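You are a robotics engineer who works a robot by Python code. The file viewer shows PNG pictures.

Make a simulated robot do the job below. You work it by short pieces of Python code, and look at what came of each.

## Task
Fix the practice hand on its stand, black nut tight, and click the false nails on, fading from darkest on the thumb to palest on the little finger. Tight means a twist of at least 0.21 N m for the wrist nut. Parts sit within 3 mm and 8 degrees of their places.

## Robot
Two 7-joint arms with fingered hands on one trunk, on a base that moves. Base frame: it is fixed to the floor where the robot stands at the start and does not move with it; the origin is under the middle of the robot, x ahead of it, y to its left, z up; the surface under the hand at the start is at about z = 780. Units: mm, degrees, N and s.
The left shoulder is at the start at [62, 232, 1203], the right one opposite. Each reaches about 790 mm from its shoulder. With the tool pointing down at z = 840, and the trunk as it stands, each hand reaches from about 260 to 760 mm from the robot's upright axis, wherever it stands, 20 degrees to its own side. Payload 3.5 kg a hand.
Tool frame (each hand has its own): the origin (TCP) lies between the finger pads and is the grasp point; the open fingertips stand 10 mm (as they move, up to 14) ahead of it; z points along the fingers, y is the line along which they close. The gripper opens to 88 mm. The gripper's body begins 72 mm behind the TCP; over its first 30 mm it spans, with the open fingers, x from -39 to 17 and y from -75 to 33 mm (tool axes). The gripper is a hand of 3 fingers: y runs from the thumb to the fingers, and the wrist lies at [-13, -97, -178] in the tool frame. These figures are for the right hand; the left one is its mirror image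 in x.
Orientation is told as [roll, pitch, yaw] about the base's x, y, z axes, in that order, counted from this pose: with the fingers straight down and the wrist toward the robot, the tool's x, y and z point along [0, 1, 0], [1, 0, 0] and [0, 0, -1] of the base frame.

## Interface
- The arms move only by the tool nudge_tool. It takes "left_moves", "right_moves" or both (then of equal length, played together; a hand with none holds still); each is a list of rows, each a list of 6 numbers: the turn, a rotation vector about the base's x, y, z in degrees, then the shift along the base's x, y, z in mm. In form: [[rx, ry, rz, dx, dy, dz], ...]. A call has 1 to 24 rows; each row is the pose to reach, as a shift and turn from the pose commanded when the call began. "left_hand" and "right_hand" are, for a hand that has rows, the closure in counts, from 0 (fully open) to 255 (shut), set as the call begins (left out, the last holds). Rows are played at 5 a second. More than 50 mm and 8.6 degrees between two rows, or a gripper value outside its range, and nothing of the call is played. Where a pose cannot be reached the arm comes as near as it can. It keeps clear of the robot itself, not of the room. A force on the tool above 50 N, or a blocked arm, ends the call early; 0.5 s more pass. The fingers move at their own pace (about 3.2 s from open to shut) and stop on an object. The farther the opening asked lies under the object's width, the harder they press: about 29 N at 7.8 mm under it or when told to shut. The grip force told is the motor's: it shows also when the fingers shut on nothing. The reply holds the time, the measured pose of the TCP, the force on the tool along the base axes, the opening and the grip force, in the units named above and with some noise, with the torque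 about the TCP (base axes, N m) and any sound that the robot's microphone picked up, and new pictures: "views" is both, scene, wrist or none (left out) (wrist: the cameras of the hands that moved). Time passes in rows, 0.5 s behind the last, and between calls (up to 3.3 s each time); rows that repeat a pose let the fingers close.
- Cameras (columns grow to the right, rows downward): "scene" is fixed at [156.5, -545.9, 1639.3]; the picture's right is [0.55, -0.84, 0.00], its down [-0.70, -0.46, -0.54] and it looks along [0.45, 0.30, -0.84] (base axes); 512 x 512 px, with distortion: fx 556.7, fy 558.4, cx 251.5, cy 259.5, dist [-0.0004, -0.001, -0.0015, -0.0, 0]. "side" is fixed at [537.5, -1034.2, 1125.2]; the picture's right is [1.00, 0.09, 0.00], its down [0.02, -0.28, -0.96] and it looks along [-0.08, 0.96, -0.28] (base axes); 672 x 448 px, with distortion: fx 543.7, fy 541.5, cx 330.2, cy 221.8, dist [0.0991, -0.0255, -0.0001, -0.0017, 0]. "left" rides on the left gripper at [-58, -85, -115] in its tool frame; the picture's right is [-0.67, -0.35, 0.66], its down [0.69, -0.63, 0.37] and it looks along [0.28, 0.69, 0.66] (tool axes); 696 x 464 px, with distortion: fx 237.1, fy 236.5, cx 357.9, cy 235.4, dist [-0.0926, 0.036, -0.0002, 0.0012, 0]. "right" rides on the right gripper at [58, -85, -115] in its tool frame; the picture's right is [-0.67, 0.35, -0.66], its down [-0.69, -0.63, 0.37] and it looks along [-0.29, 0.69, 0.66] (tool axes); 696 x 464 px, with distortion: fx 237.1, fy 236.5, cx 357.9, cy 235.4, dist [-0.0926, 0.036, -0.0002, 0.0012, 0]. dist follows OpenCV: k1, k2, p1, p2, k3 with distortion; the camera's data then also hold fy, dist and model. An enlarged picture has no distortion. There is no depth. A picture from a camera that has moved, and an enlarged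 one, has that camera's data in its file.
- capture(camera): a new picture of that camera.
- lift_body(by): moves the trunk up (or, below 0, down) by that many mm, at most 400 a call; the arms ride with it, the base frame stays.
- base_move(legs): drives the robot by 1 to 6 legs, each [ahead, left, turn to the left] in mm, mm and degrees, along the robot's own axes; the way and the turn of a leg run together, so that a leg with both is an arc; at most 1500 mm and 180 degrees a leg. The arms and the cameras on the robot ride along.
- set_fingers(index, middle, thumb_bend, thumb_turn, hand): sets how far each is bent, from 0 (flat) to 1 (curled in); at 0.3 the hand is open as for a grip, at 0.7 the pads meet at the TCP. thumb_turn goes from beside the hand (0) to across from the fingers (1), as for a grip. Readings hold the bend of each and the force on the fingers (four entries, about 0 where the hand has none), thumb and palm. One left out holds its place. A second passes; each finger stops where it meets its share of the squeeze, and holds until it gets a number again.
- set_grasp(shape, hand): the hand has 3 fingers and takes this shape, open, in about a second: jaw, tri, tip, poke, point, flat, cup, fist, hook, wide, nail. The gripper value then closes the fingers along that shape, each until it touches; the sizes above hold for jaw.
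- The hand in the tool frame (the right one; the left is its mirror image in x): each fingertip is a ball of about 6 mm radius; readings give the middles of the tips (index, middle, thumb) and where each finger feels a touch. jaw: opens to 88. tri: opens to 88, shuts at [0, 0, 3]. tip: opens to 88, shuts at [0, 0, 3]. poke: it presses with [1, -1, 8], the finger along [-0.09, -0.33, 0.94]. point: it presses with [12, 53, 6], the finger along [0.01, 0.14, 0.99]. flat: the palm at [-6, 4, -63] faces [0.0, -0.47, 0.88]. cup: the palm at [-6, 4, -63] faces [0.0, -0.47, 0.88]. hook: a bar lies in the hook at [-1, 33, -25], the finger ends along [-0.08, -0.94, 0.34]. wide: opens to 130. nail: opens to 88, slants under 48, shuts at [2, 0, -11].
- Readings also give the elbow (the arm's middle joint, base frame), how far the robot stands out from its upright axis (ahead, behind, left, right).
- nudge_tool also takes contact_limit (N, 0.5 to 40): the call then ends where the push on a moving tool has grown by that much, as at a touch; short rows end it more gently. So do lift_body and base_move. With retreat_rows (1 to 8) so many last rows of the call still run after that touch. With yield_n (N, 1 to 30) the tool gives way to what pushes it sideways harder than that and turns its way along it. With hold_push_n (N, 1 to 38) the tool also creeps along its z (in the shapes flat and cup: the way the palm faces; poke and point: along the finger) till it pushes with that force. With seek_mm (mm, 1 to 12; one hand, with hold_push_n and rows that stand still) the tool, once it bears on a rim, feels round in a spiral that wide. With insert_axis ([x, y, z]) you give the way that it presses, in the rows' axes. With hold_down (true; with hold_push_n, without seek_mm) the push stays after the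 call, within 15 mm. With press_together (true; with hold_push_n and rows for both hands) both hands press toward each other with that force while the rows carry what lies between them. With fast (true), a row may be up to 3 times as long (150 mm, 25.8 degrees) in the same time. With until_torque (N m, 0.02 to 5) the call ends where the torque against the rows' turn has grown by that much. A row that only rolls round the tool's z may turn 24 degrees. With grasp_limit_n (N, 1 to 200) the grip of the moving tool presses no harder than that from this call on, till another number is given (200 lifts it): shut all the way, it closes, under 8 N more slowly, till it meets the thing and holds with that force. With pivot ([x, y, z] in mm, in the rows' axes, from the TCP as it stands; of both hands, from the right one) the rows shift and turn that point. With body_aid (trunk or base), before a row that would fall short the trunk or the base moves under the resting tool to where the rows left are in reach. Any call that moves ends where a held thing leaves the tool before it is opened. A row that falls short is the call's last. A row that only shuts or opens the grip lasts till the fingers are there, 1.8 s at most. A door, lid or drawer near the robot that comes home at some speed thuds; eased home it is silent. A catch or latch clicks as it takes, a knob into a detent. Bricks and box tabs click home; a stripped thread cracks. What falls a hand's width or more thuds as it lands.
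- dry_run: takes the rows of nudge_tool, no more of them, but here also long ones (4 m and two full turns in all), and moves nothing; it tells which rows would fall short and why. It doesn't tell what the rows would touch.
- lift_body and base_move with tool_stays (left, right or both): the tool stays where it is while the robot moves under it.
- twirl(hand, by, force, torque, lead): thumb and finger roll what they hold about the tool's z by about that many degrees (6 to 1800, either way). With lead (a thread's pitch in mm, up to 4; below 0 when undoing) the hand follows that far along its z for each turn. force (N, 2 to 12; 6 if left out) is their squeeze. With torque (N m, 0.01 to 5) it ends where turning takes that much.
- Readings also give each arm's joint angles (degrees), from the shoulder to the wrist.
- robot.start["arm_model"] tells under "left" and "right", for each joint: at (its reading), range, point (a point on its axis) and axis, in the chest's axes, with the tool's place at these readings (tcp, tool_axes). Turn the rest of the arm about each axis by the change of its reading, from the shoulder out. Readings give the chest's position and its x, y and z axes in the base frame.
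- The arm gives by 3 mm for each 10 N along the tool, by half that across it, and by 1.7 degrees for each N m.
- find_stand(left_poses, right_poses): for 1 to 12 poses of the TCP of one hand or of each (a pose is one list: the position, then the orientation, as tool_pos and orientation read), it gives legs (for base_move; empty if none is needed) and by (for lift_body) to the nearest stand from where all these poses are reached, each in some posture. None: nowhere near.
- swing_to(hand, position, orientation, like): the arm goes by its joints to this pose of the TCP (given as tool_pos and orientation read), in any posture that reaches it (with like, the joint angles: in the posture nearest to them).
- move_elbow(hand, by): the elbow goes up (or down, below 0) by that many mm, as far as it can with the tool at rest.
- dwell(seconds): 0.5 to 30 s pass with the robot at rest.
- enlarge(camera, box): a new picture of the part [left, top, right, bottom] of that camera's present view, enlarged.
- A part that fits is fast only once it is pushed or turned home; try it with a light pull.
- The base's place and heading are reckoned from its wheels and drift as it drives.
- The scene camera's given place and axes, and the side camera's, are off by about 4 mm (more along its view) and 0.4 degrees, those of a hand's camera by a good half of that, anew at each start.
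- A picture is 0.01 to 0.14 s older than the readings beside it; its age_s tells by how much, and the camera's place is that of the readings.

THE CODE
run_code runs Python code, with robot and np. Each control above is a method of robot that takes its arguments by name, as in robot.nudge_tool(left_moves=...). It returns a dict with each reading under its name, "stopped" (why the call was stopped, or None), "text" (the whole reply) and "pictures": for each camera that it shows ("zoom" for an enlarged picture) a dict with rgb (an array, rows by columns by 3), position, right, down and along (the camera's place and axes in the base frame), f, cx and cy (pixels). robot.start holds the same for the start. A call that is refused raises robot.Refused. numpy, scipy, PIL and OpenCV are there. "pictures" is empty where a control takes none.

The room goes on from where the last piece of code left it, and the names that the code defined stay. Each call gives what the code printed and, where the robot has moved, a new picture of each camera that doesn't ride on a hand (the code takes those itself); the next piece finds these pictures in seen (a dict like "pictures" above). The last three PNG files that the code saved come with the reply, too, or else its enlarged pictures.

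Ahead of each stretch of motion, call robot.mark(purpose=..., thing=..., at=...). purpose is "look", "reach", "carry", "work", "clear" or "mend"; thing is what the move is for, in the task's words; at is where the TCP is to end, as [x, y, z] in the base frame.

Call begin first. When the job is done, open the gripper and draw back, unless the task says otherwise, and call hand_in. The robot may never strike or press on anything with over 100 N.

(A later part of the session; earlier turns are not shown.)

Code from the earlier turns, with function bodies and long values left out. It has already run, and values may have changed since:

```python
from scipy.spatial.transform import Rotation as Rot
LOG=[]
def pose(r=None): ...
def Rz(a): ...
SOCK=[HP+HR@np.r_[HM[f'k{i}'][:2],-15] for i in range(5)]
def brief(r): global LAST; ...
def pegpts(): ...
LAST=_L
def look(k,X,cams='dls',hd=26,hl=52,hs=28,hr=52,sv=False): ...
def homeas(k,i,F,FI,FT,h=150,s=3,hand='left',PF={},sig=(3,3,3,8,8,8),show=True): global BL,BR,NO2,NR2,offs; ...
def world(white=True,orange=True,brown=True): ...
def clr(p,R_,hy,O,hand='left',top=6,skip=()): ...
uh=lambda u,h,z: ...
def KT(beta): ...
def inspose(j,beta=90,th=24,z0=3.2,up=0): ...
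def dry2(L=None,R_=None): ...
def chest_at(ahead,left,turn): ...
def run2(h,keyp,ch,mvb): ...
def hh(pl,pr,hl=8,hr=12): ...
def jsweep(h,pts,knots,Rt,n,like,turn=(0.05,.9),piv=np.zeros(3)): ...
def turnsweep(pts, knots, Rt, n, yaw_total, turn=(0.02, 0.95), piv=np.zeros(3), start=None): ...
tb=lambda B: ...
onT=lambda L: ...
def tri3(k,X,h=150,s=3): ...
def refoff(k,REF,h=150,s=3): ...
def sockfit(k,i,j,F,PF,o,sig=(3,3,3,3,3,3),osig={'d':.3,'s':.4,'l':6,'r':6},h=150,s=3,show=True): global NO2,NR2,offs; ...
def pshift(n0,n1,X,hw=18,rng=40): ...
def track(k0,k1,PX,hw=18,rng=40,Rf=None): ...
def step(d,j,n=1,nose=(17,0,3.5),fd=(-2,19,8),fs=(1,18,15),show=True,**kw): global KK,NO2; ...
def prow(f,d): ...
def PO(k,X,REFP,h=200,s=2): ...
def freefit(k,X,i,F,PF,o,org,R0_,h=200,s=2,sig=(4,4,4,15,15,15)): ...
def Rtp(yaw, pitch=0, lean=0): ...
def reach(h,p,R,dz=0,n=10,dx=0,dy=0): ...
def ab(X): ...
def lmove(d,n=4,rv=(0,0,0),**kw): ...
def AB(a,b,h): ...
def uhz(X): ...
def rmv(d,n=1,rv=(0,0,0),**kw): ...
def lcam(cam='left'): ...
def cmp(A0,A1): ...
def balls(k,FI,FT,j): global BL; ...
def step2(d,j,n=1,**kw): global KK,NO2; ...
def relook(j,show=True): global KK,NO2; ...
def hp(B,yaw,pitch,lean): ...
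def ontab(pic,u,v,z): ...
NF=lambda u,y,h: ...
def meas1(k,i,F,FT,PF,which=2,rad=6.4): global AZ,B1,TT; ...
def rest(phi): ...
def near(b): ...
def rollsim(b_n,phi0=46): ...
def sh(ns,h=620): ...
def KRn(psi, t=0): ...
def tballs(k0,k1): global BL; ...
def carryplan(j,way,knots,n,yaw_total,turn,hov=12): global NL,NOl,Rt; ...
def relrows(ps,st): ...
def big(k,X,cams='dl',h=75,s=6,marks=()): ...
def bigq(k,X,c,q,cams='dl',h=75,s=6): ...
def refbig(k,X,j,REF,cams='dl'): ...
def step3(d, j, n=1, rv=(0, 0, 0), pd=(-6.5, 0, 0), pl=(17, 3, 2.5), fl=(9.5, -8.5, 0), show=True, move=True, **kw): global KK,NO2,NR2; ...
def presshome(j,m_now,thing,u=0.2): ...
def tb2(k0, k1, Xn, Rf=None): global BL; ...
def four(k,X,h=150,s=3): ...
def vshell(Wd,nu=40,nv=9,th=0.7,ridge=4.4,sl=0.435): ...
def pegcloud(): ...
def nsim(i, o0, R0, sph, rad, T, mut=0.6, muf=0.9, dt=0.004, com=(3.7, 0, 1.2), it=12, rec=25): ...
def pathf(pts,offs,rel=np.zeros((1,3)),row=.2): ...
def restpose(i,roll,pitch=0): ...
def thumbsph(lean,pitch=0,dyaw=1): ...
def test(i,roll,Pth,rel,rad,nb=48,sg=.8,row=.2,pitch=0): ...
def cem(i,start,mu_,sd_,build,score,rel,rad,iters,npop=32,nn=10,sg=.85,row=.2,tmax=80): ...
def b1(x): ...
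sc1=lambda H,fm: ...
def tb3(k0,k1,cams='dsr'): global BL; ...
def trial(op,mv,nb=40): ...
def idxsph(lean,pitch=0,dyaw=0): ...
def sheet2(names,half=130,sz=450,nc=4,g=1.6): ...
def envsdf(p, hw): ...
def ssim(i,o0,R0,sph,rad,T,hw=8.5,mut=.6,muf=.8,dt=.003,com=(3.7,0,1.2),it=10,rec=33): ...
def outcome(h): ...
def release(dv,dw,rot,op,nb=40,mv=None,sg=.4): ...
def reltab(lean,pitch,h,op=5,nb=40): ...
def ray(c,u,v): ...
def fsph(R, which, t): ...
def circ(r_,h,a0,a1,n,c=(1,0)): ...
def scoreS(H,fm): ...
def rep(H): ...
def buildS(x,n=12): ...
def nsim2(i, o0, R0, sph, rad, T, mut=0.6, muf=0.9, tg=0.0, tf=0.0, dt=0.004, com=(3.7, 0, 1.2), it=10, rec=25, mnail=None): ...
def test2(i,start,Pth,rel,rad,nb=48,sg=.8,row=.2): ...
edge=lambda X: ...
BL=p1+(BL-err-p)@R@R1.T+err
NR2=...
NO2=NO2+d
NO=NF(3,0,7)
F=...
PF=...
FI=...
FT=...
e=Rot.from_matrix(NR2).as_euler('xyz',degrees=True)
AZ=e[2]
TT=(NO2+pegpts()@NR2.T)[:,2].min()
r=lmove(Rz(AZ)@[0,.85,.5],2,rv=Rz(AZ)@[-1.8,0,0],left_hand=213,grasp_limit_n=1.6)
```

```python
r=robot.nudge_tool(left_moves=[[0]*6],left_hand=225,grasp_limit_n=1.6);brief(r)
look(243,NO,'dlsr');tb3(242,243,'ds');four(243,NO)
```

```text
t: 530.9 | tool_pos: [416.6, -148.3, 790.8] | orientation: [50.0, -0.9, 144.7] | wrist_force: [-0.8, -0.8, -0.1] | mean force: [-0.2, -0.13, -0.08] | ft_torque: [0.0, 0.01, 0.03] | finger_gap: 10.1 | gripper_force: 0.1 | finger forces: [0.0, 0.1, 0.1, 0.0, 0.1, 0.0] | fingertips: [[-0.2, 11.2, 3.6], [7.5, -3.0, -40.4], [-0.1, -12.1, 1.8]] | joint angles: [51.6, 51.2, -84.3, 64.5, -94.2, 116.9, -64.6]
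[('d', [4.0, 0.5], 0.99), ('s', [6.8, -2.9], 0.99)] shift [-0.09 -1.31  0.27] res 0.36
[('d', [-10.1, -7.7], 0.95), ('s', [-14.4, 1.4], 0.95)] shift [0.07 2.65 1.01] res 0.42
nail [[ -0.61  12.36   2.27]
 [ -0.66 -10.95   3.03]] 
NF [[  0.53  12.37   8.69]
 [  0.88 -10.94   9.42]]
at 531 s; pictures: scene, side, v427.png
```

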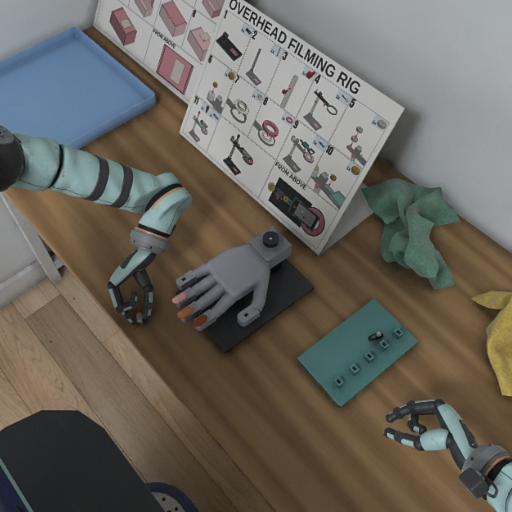

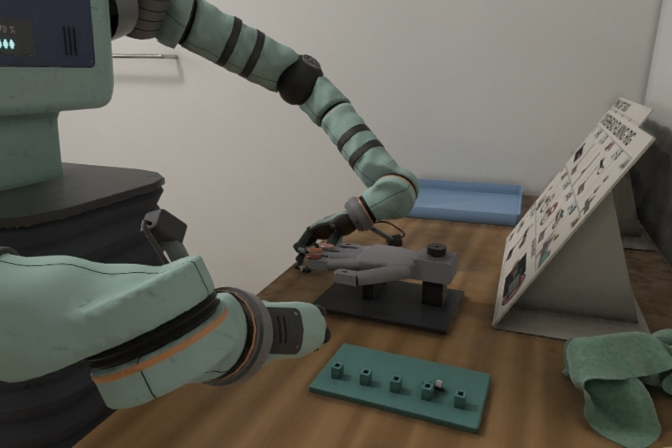

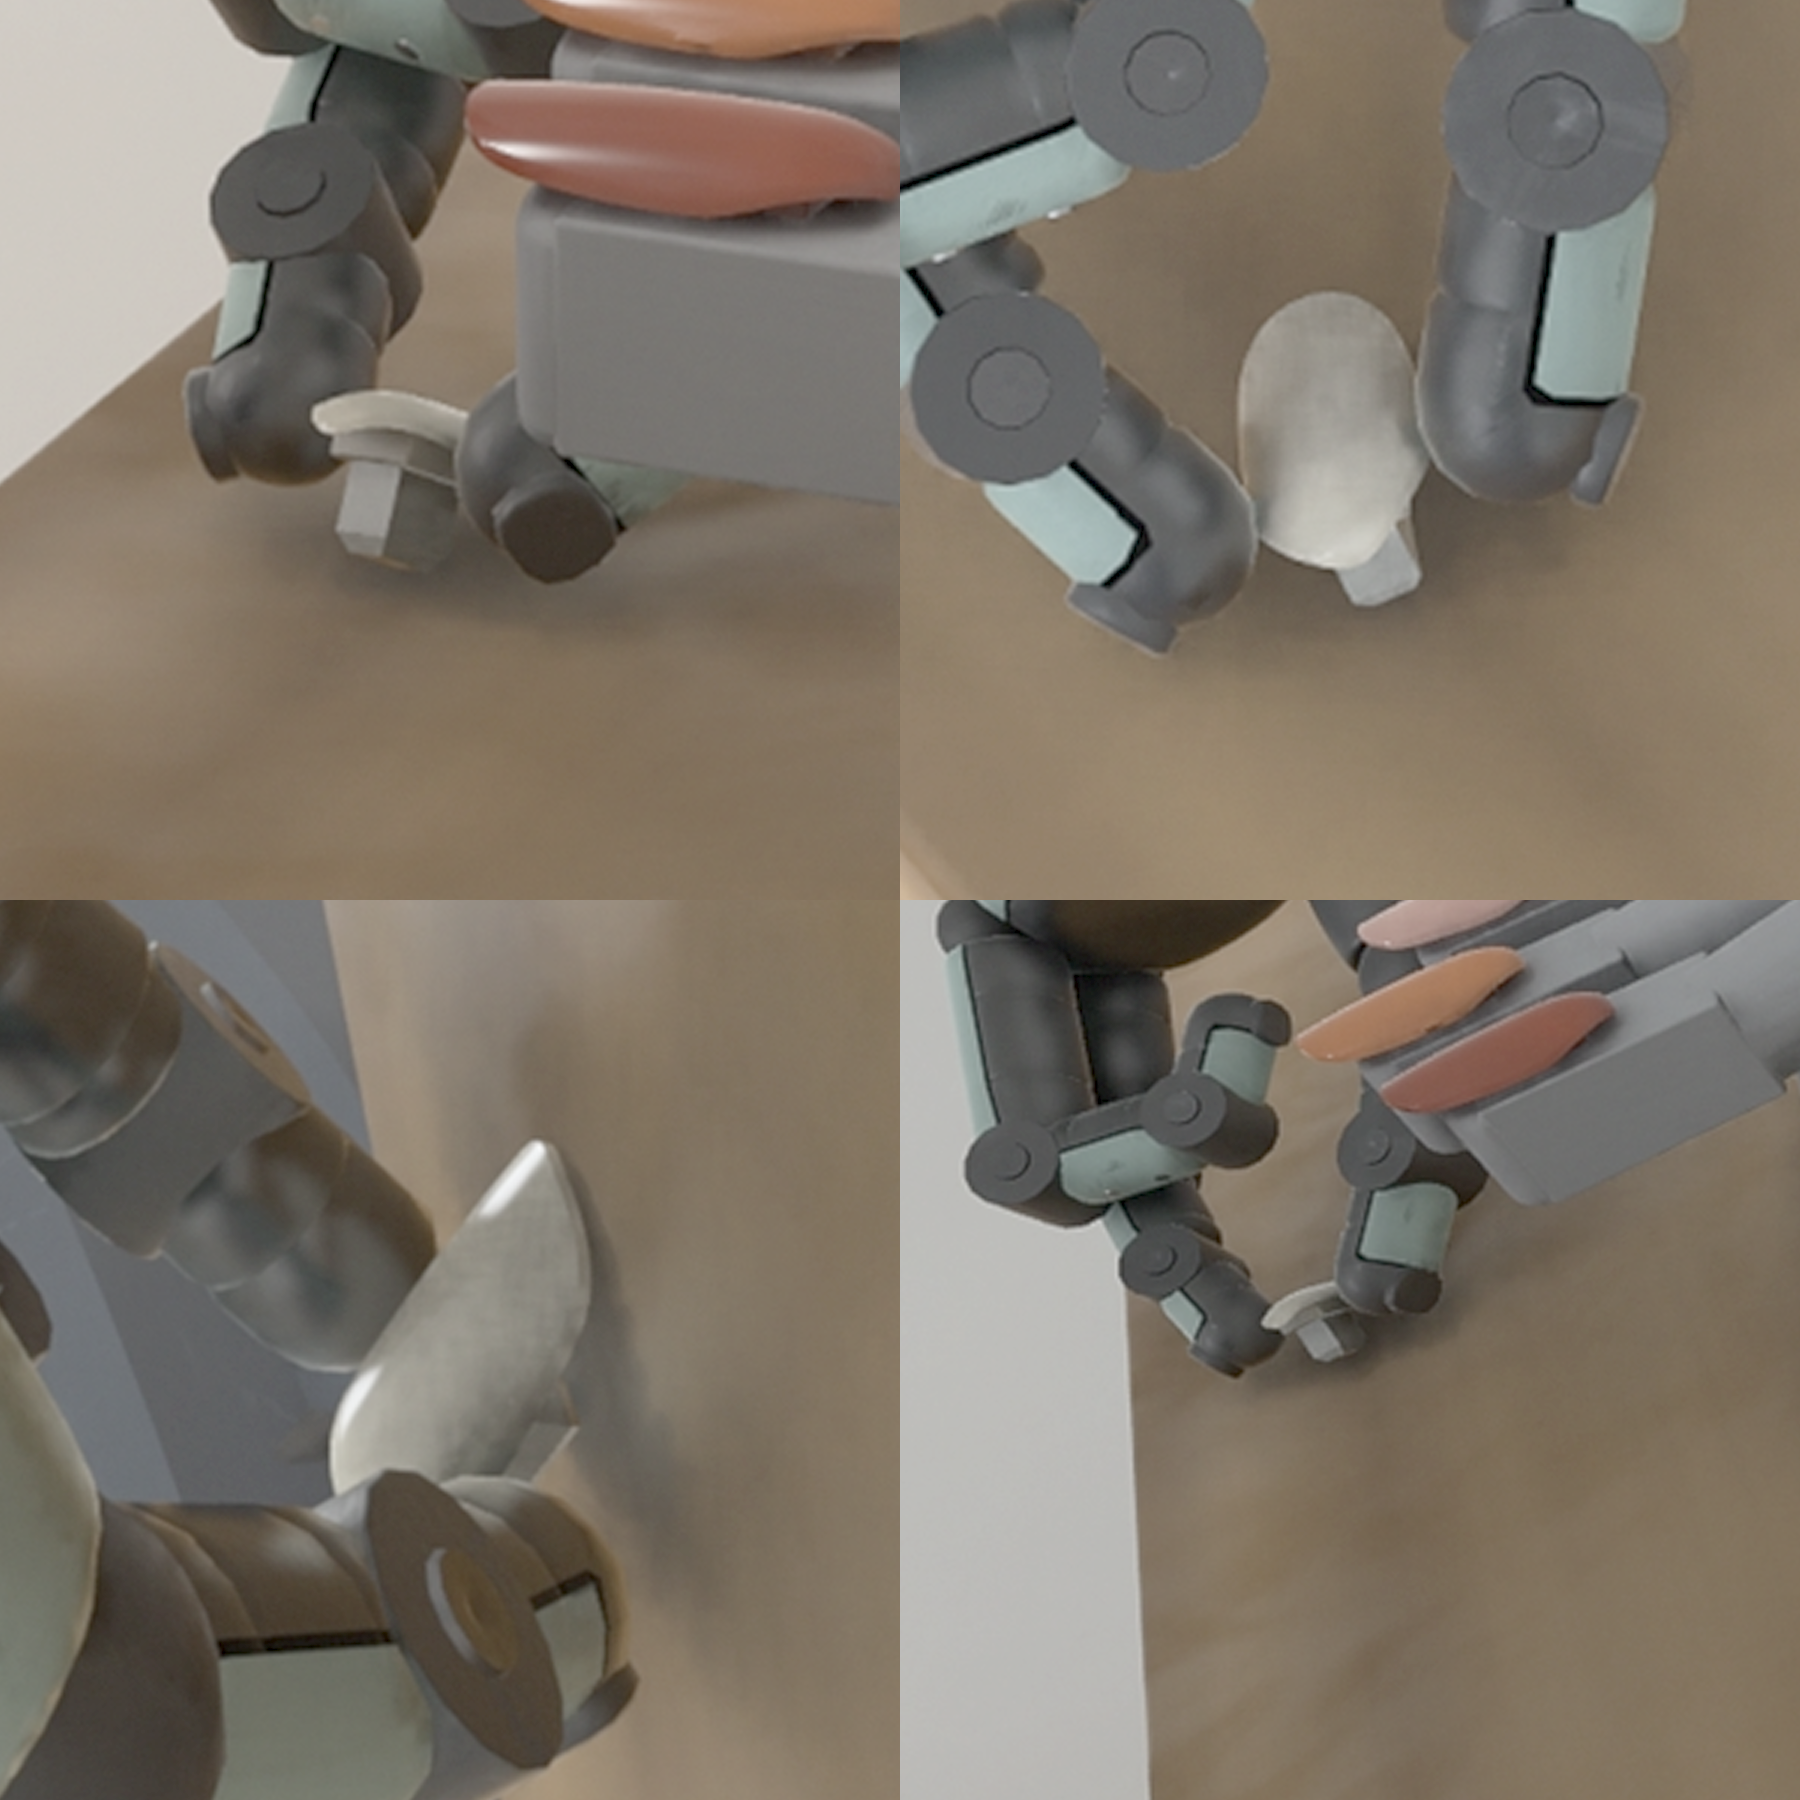

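```python
NO2u,NR2u=NO2.copy(),NR2.copy()
F={'d':[(312,412),(335,397),(375,391),(420,398),(455,410),(320,432)],
's':[(1333,292),(1290,302),(1256,337),(1239,389),(1241,459),(1266,538),(1300,562),(1335,569),(1410,492),(1424,462),(1413,370),(1385,316)],
'l':[(540,1140),(500,1183),(430,1272),(362,1365),(332,1430),(333,1485),(520,1432),(562,1368),(588,1285),(580,1205)],
'r':[(1263,1320),(1285,1299),(1330,1284)]}
PF={'d':[(346,478),(335,528),(349,553),(382,563),(422,572),(447,557)],'s':[(1343,580),(1355,601),(1372,606),(1411,589),(1421,573),(1412,548)],'r':[(1302,1338),(1312,1356),(1326,1361),(1347,1355)],'l':[(545,1467),(560,1448),(577,1426)]}
FI={'d':[(376,370),(335,465),(318,478),(288,484),(248,476)],'s':[(1226,468),(1250,505),(1256,545),(1240,590),(1200,620)],'l':[(425,1220),(436,1245),(350,1370),(310,1368),(275,1350)],'r':[(1281,1345),(1270,1360),(1252,1369)]}
FT={'d':[(490,392),(466,422),(455,462),(461,503),(485,535),(500,546)],'s':[(1417,385),(1423,435),(1450,477),(1495,500),(1540,502),(1568,493)],'l':[(470,1475),(520,1483),(572,1512),(610,1560),(626,1620)],'r':[(1334,1272),(1342,1298),(1365,1313),(1390,1314)]}
homeas(243,1,F,FI,FT,PF=PF);e=Rot.from_matrix(NR2).as_euler('xyz',degrees=True);print(NO2,e,(NO2+pegpts()@NR2.T)[:,2].min(),(NO2-NO2u)@Rz(AZ));print((BL-np.r_[NO2u[:2],TT])@Rz(AZ))
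```

```text
nail [-0.03  1.19  0.04 -9.43 -0.27 -3.39] peg tip [-0.06  0.21 -5.88] cost 29.5 {'d243_n': [-2.1, 1.6], 's243_n': [0.3, 0.4], 'l243_n': [-1.9, 18.3], 'r243_n': [-7.3, -15.4]}
(np.float64(5.76), np.float64(0.74)) (np.float64(6.43), np.float64(0.32)) 
balls in nail [[ -1.24  10.8    4.16]
 [  0.25 -12.64   1.23]] 
read [[ -3.38   9.43   3.36]
 [ -1.43 -13.72   0.83]]
balls in tool [[ -1.66  12.56   4.78]
 [ -1.25 -11.06   3.47]]
nail in left tool [-2.98  1.14  6.54] [ -9.67 -21.49  -5.32]
nail in right tool [159.39 115.19 401.7 ] [ 29.31 -84.53  91.91]
[ 414.37 -147.57  783.76] [-11.4   28.14  51.25] 777.2269869788407 [-0.01  1.19  0.05]
[[  0.57  12.58   8.77]
 [  1.14 -11.06   9.61]]
at 531 s; pictures: v428.png
```

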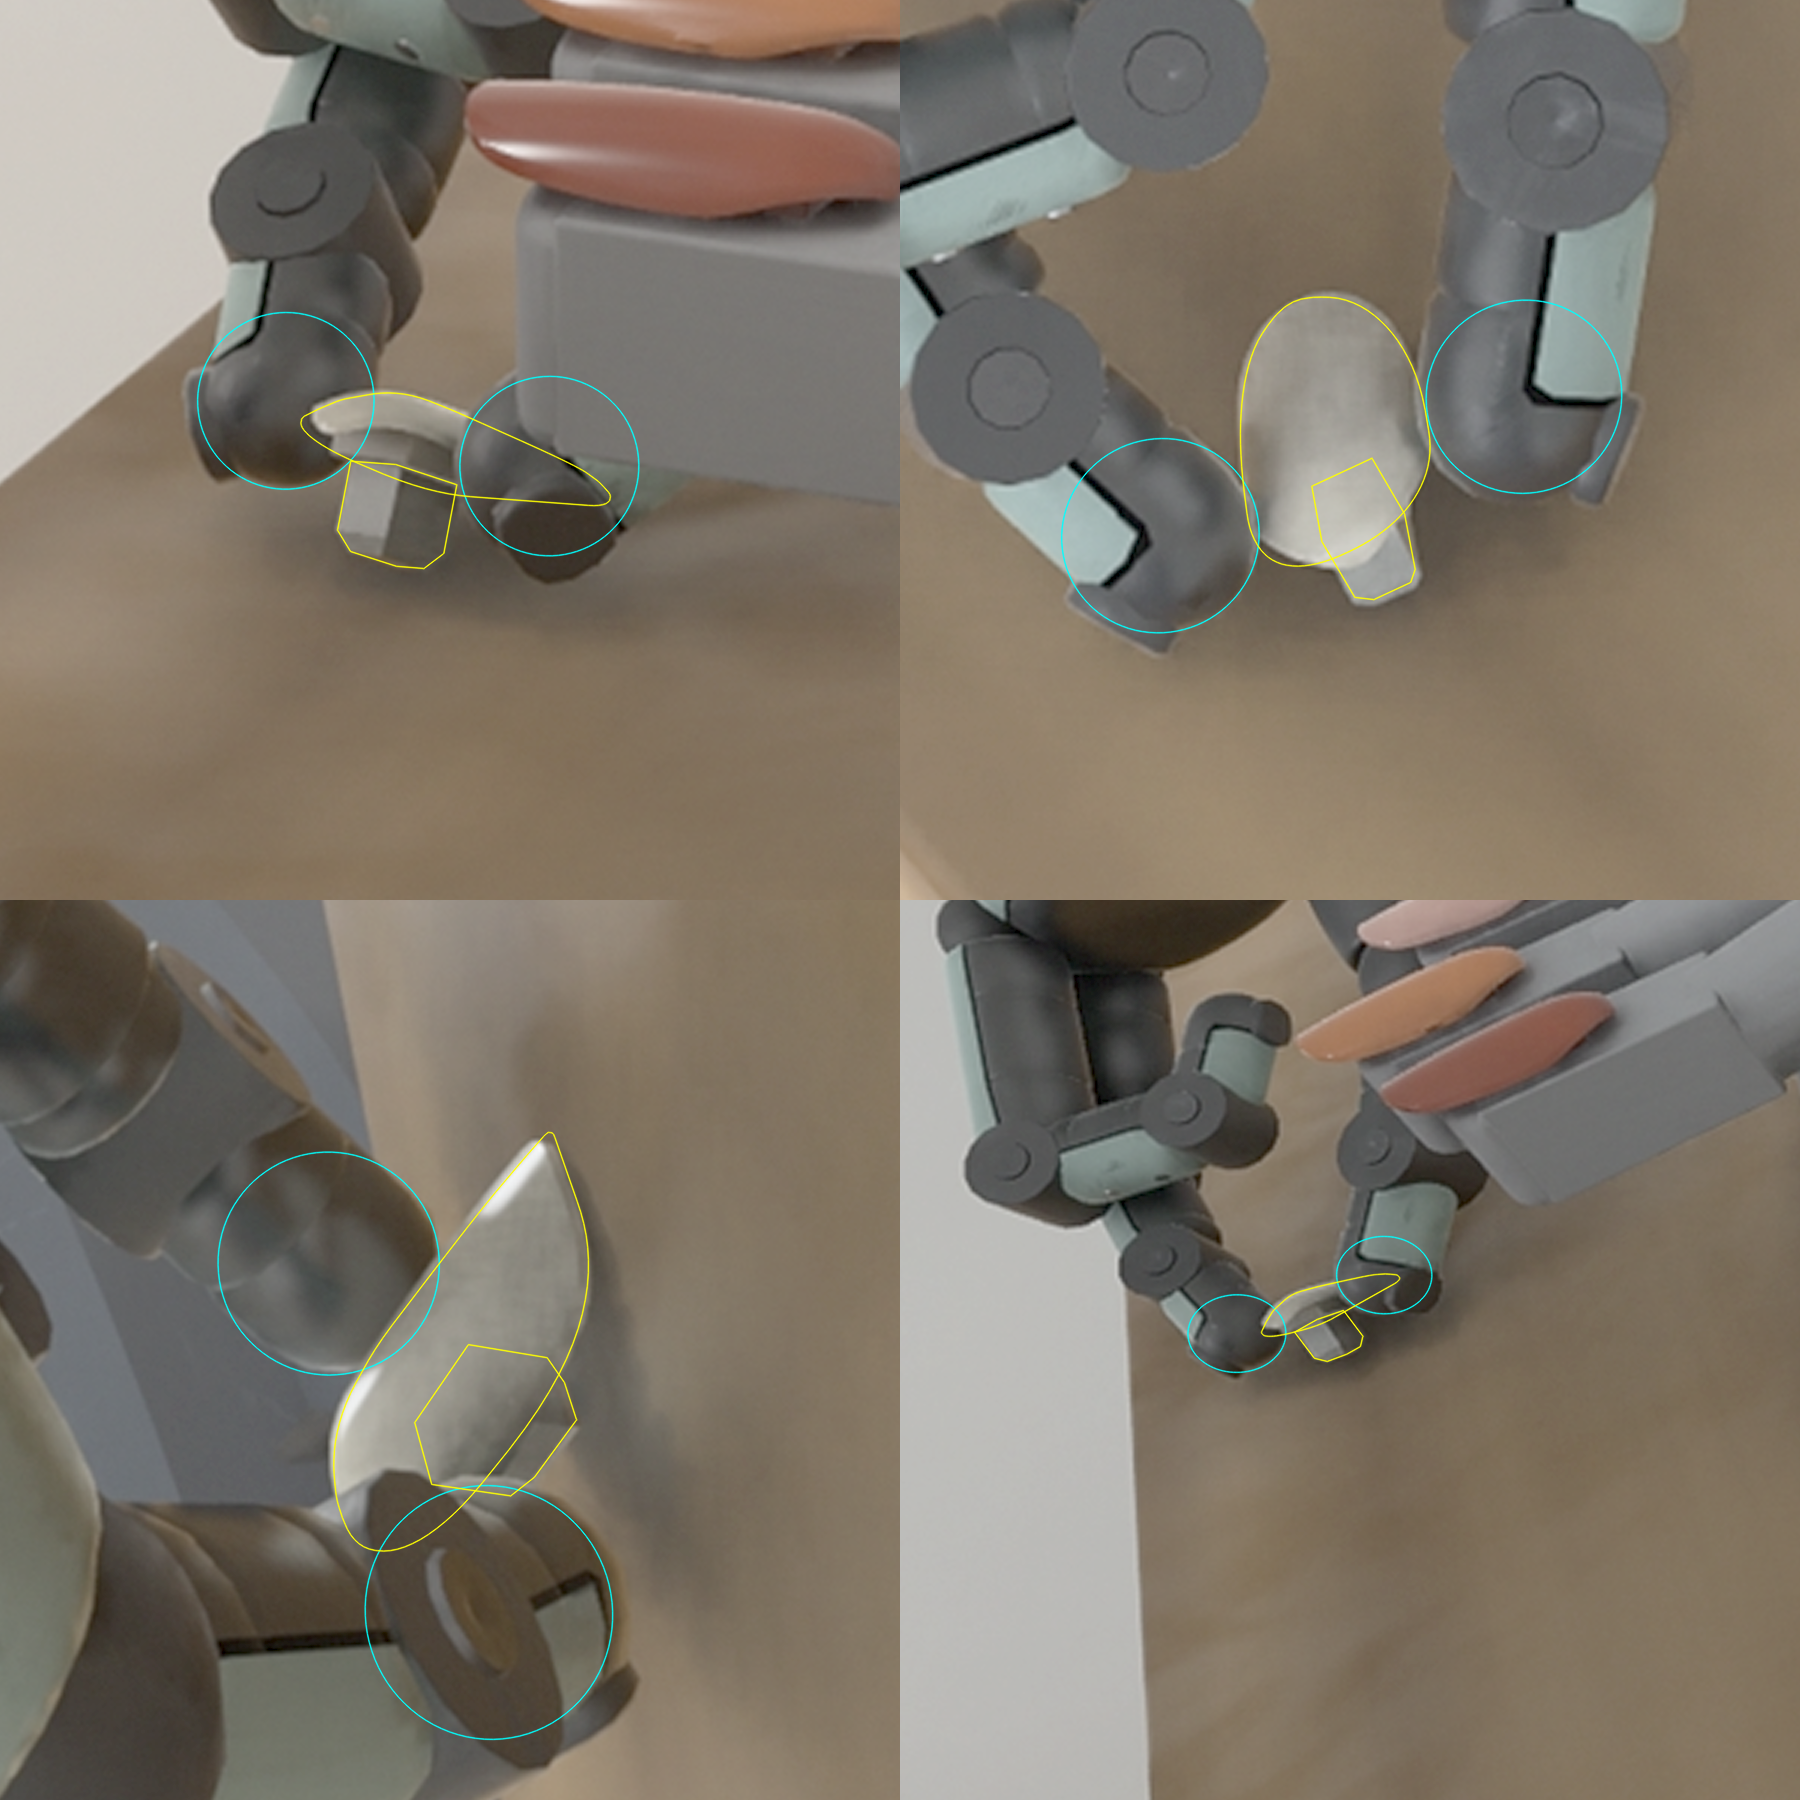

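```python
r=lmove(Rz(AZ)@[0,-1.25,-.8],2,rv=Rz(AZ)@[2.2,0,0]);print(r['chest position'])
look(244,NO,'dlsr');NO2,NR2=NO2u.copy(),NR2u.copy();tb3(243,244,'ds');four(244,NO)
```

```text
t: 531.5 | tool_pos: [420.1, -147.9, 789.5] | orientation: [49.7, -2.9, 144.7] | wrist_force: [0.7, 0.1, 0.3] | ft_torque: [0.01, -0.03, -0.02] | finger_gap: 10.1 | gripper_force: 0.1 | finger forces: [0.2, 0.0, 0.0, 0.0, 0.3, 0.0] | fingertips: [[-0.2, 11.2, 3.6], [7.5, -3.0, -40.4], [-0.1, -12.1, 1.8]] | joint angles: [52.5, 49.5, -85.8, 61.6, -94.5, 119.4, -65.7]
[29.4, -318.6, 1223.5]
[('d', [8.1, 3.8], 0.98), ('s', [12.1, -3.9], 0.99)] shift [ 0.06 -2.27 -0.27] res 0.21
[('d', [7.7, 7.8], 0.94), ('s', [12.7, -1.3], 0.97)] shift [-0.09 -2.25 -1.05] res 0.35
nail [[ -0.43  10.31   2.16]
 [ -0.1  -13.31   2.35]] 
NF [[  0.64  10.31   8.5 ]
 [  1.05 -13.3    8.57]]
at 532 s; pictures: scene, side, v429.png
```

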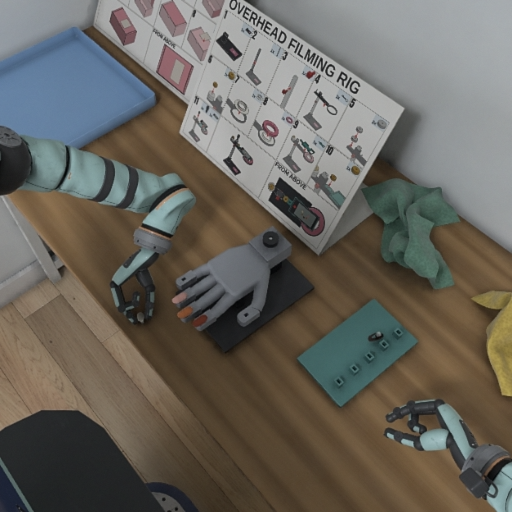

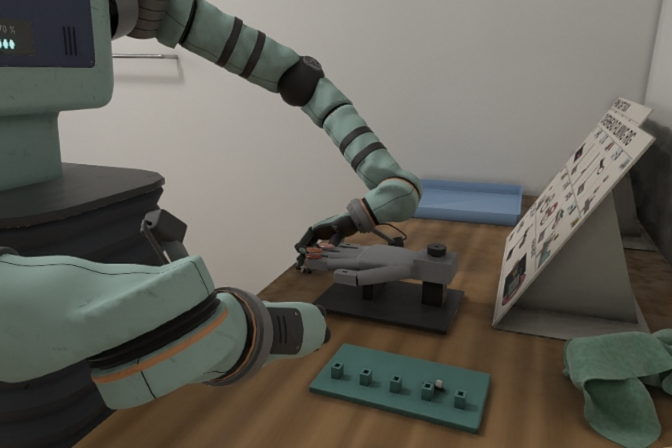

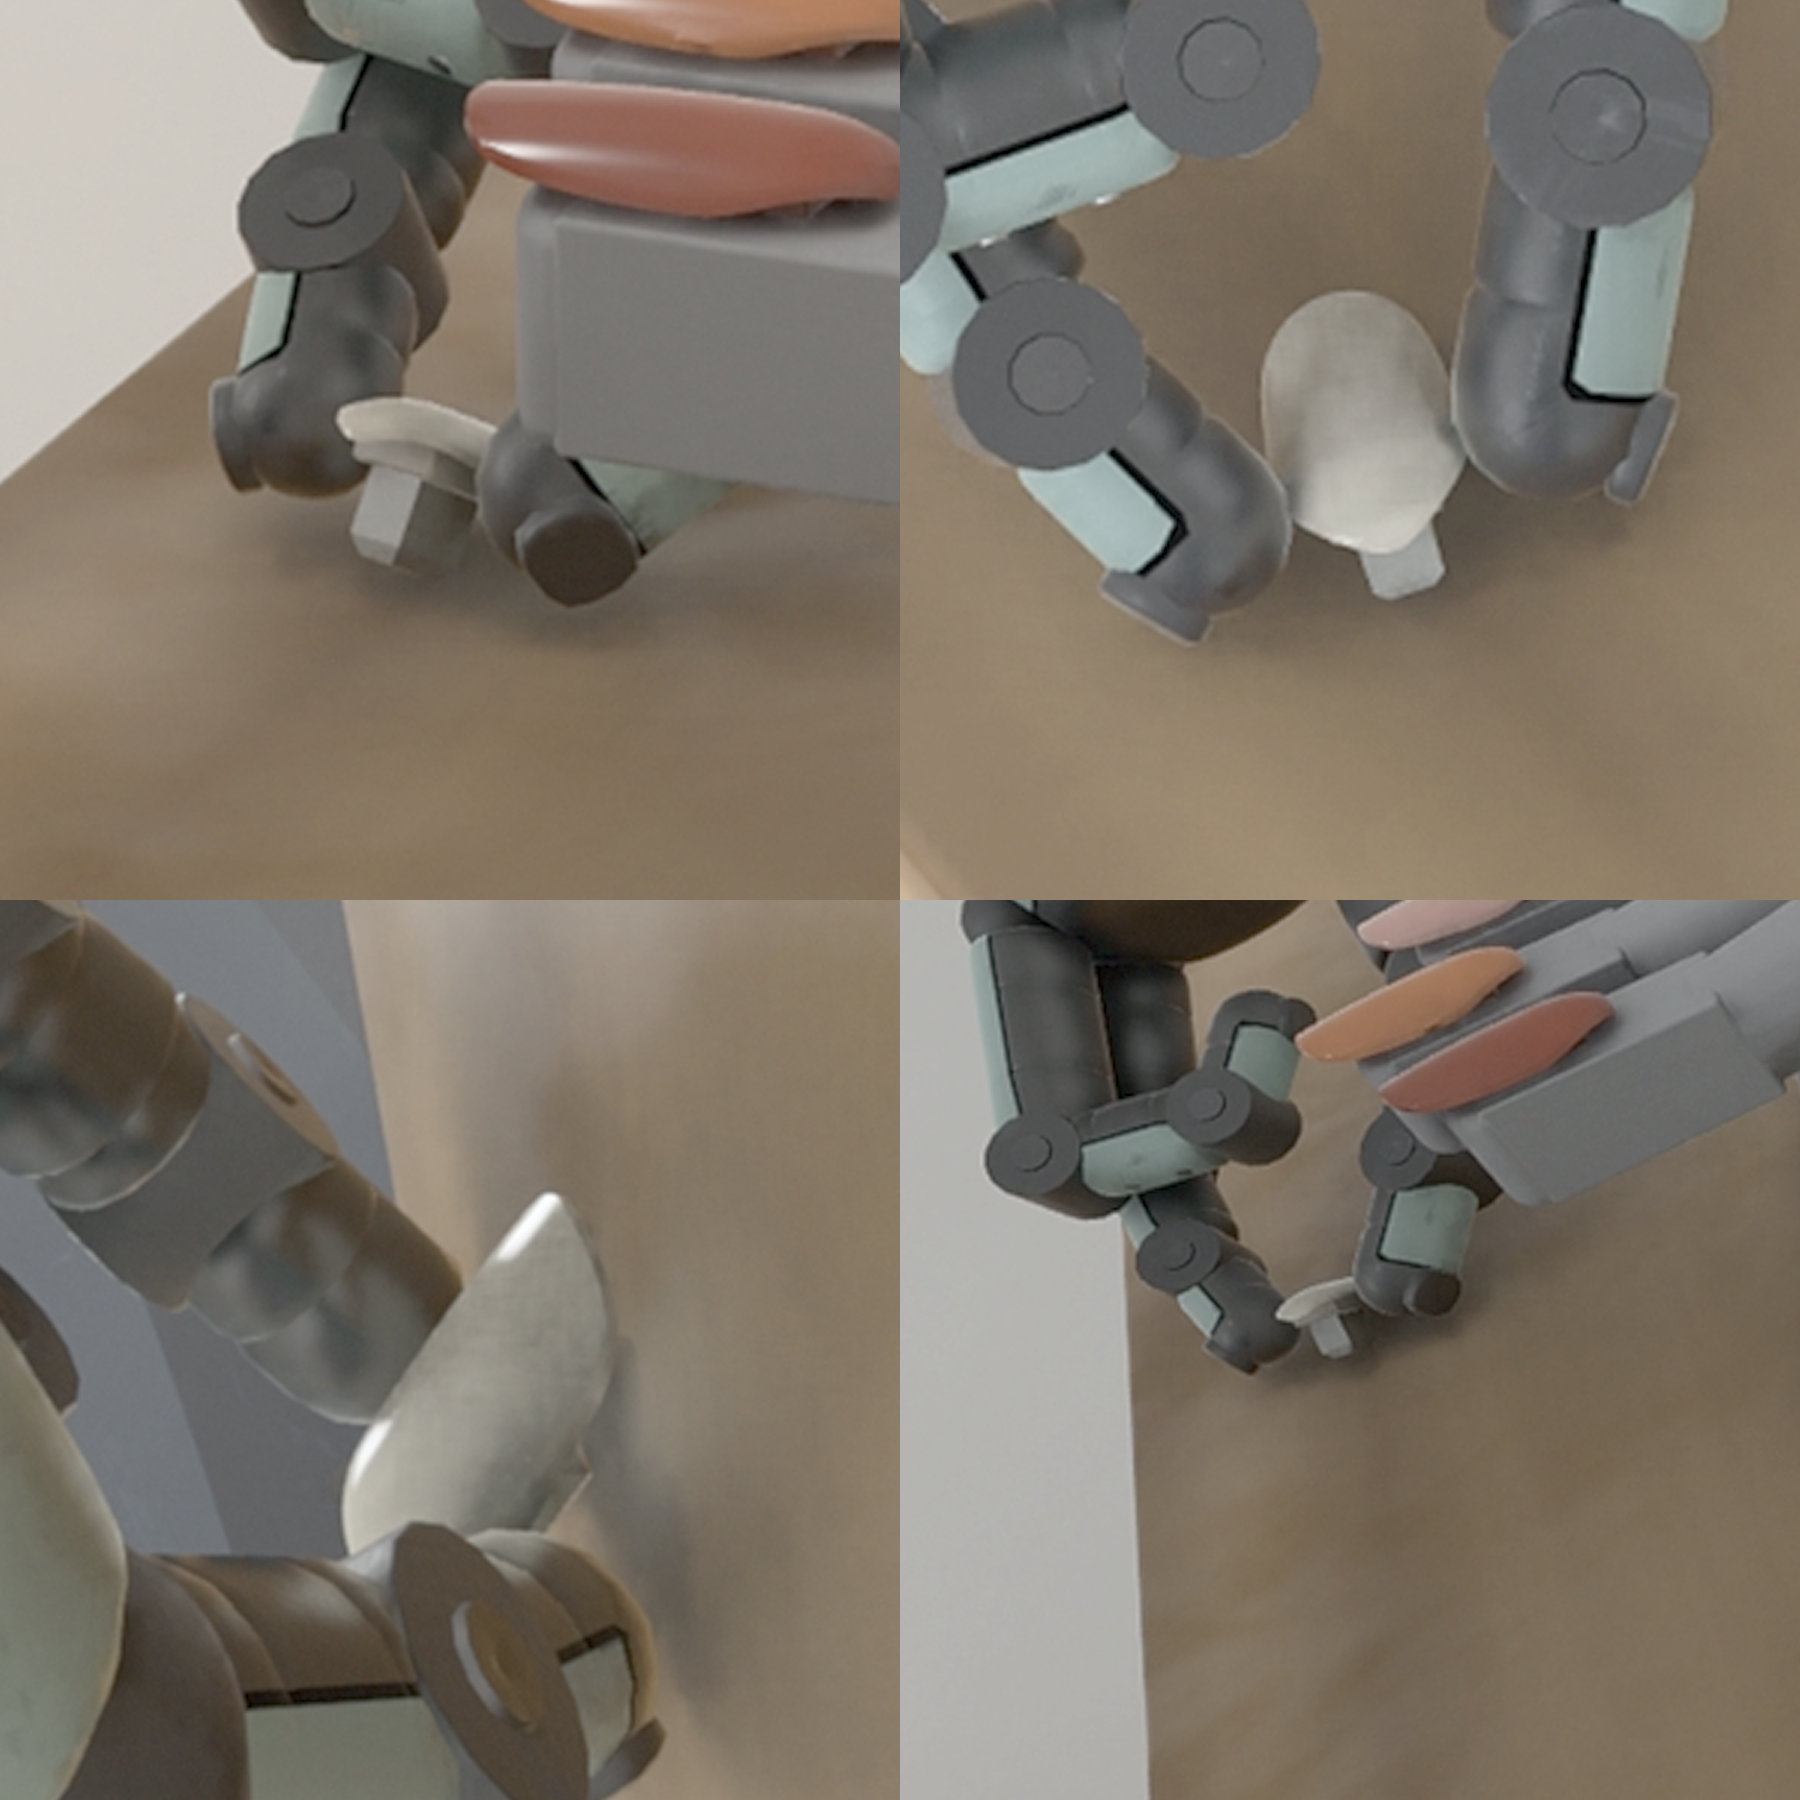

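```python
p,R=pose(LAST);robot.mark(purpose='carry',thing='white false nail',at=(SOCK[4]+[0,0,16]).round(1).tolist())
r=robot.nudge_tool(left_moves=[[0,0,0,0,0,z] for z in (2,3.5,5,6,7)]);brief(r)
NO2=NO2+Rz(AZ)@[0,-1,7];BL=BL+[0,0,7];NO=NO+[0,0,7]
look(245,NO,'dlsr');four(245,NO)
```

```text
t: 532.8 | tool_pos: [419.5, -148.5, 798.8] | orientation: [49.7, -2.9, 144.7] | wrist_force: [0.8, -0.3, -0.3] | ft_torque: [0.01, 0.03, 0.0] | finger_gap: 10.0 | gripper_force: 0.1 | finger forces: [0.1, 0.0, 0.0, 0.0, 0.2, 0.0] | fingertips: [[-0.2, 11.2, 3.6], [7.5, -3.0, -40.4], [-0.1, -12.1, 1.8]] | joint angles: [52.9, 50.7, -85.5, 63.5, -94.4, 119.5, -64.8]
at 533 s; pictures: scene, side, v430.png
```

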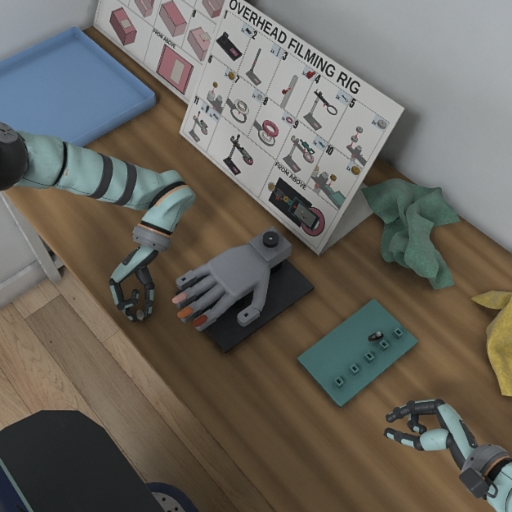

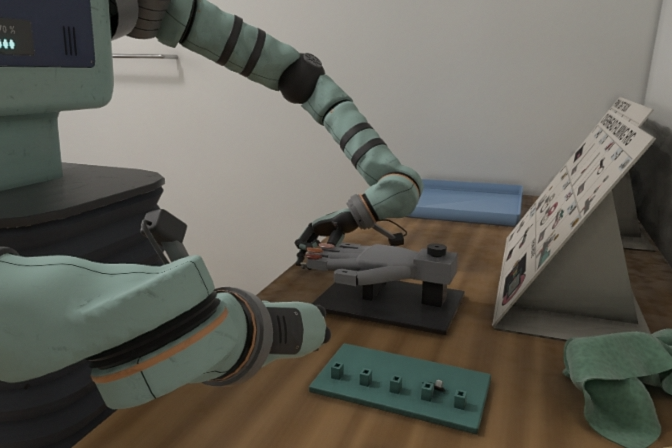

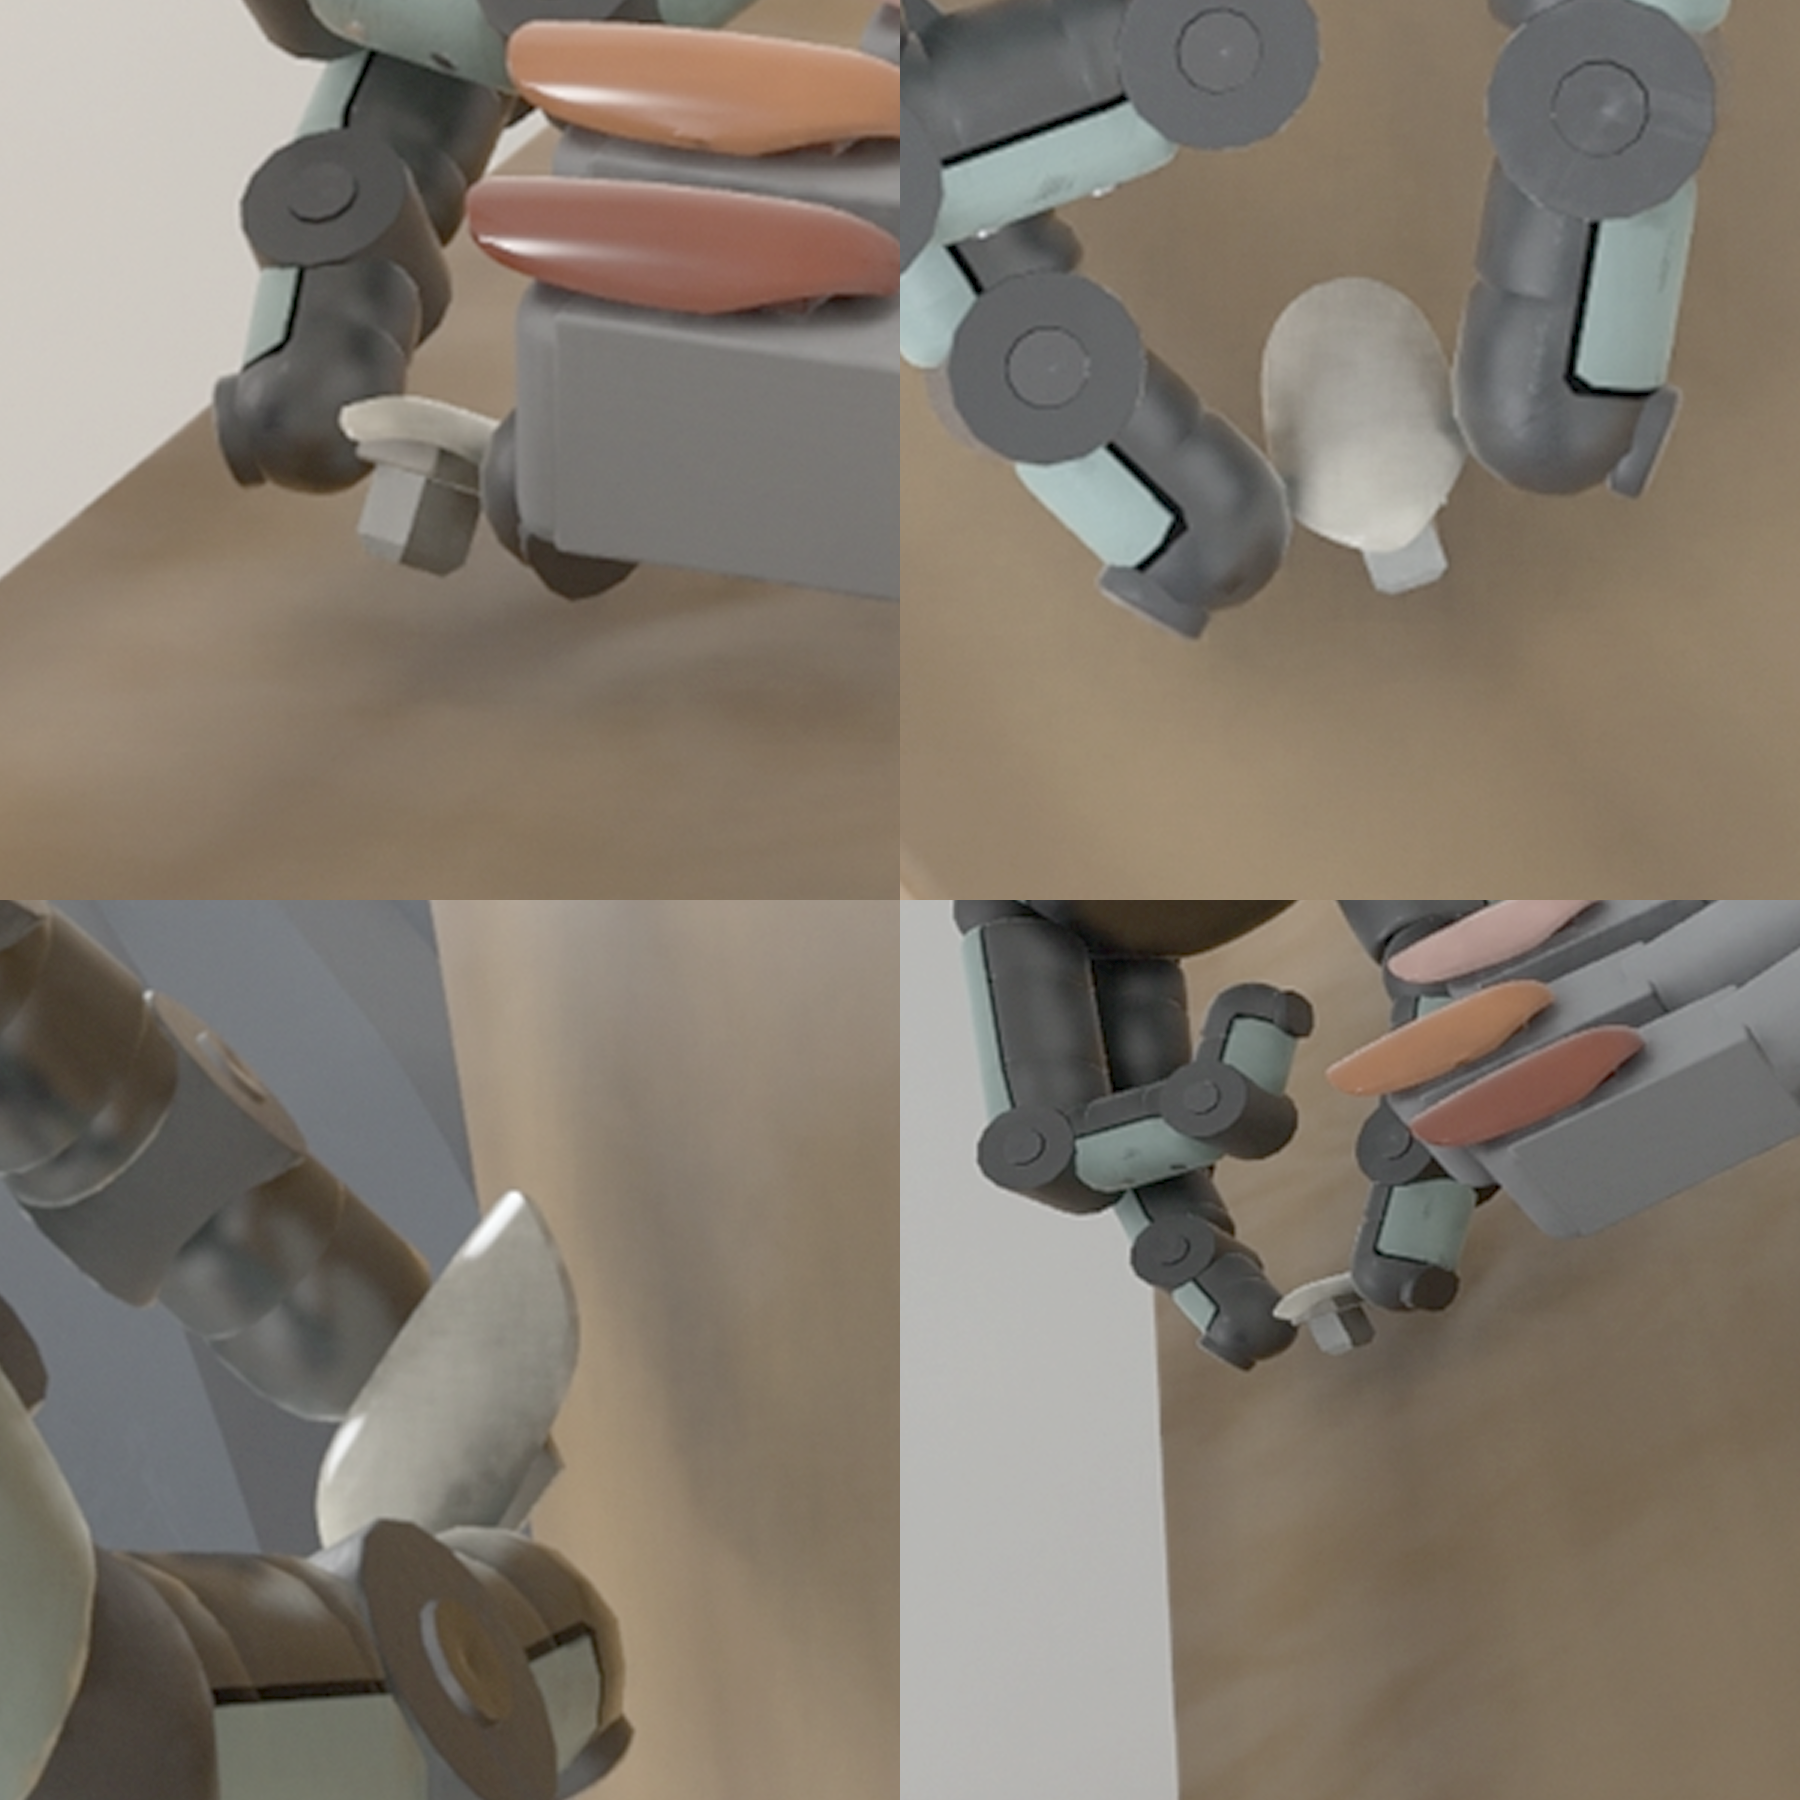

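```python
F={'d':[(338,415),(360,400),(400,396),(445,406),(490,421),(349,437)],
's':[(1356,276),(1311,287),(1276,322),(1261,372),(1270,445),(1298,515),(1343,543),(1392,552),(1440,503),(1463,450),(1451,368),(1411,300)],
'l':[(514,1191),(476,1230),(406,1328),(343,1425),(317,1495),(322,1540),(470,1525),(545,1440),(579,1340),(562,1255)],
'r':[(1273,1313),(1297,1290),(1342,1275)]}
PF={'d':[(370,480),(357,530),(370,555),(402,564),(440,576),(464,562),(477,517)],'s':[(1368,565),(1378,588),(1395,594),(1437,579),(1447,563),(1439,535)],'r':[(1308,1331),(1316,1348),(1332,1355),(1368,1345),(1373,1333)],'l':[(528,1518),(545,1495),(564,1467)]}
FI={'d':[(406,385),(374,468),(355,485),(320,493),(278,485)],'s':[(1260,456),(1285,492),(1291,532),(1275,576),(1235,607)],'l':[(420,1262),(430,1285),(335,1420),(300,1416),(265,1398)],'r':[(1295,1337),(1284,1352),(1266,1360)]}
FT={'d':[(498,425),(482,460),(482,500),(497,535),(520,557)],'s':[(1454,380),(1461,430),(1490,472),(1533,494),(1578,494),(1606,483)],'l':[(480,1526),(530,1536),(578,1566),(612,1610),(626,1665)],'r':[(1351,1268),(1360,1294),(1382,1309),(1405,1310)]}
homeas(245,1,F,FI,FT,PF=PF);e=Rot.from_matrix(NR2).as_euler('xyz',degrees=True);print(NO2,e,(NO2+pegpts()@NR2.T)[:,2].min())
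for r_ in LOG:
    if 470<r_['t'] and 'left_fingertips' in r_: print(r_['t'],r_['left_finger_gap'],r_['left_gripper_force'],r_['left_finger forces'][0],r_['left_finger forces'][4],r_['left_tool_pos'][2])
```

```text
nail [ 0.12  0.01  0.22 -2.52 -1.56 -2.36] peg tip [ 0.27 -0.26 -5.78] cost 38.7 {'d245_n': [-2.0, 2.1], 's245_n': [0.2, 0.3], 'l245_n': [-11.1, 23.6], 'r245_n': [-8.2, -15.6]}
(np.float64(5.78), np.float64(0.68)) (np.float64(6.5), np.float64(0.5)) 
balls in nail [[ -0.82  10.96   2.74]
 [  0.45 -12.68   1.98]] 
read [[ -3.48   8.6    3.9 ]
 [ -1.55 -14.69   3.42]]
balls in tool [[ -2.9   13.29   6.28]
 [ -2.27 -10.35   4.97]]
nail in left tool [-3.74  2.09  7.77] [ -4.63 -22.89  -4.28]
nail in right tool [164.42 116.05 396.32] [ 33.86 -80.73  98.11]
[ 416.28 -148.64  790.85] [-3.92 26.89 52.46] 784.3487730389121
470.6 21.6 0.1 0.0 0.1 799.1
472.4 21.6 0.0 0.0 0.1 798.7
474.5 21.6 0.3 0.1 0.0 792.8
475.3 17.2 0.1 0.0 0.1 791.2
476.6 7.0 1.0 0.6 0.8 791.2
478.6 17.4 0.0 0.0 0.1 800.2
480.9 17.4 0.2 0.0 0.0 802.4
482.3 17.4 0.1 0.0 0.0 792.0
483.2 15.1 0.1 0.1 0.0 790.5
483.8 16.1 0.1 0.0 0.0 791.3
484.2 16.1 0.1 0.0 0.0 790.0
485.3 11.6 1.7 0.3 0.2 790.0
486.0 9.2 1.2 0.8 0.7 790.0
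488.1 18.9 0.1 0.0 0.0 800.7
490.6 18.9 0.1 0.1 0.1 800.4
492.0 18.9 0.0 0.1 0.1 792.4
493.1 14.4 0.2 0.0 0.1 790.5
494.0 10.3 1.7 0.8 0.7 790.4
495.2 9.7 0.7 0.9 0.9 796.5
500.0 9.7 0.6 0.8 0.8 862.7
500.8 9.7 0.6 0.8 0.8 860.4
501.5 12.0 1.4 0.1 0.1 858.3
502.4 7.2 0.0 0.1 0.0 878.1
505.9 25.8 0.0 0.1 0.1 795.6
509.5 25.8 0.0 0.0 0.0 800.2
511.2 19.8 0.0 0.1 0.0 791.0
512.1 13.8 0.0 0.0 0.0 790.4
513.0 9.2 1.8 0.3 0.4 790.1
518.6 7.4 0.9 0.8 0.8 798.8
519.7 7.4 0.7 0.8 0.8 792.4
520.8 7.4 0.4 0.7 0.8 790.1
522.2 16.8 0.1 0.0 0.0 789.9
528.2 17.2 0.1 0.1 0.1 799.3
529.4 15.6 0.1 0.1 0.0 790.8
530.2 11.9 0.2 0.1 0.1 790.4
530.9 10.1 0.1 0.0 0.1 790.8
531.5 10.1 0.1 0.2 0.3 789.5
532.8 10.0 0.1 0.1 0.2 798.8
at 533 s; pictures: v431.png
```

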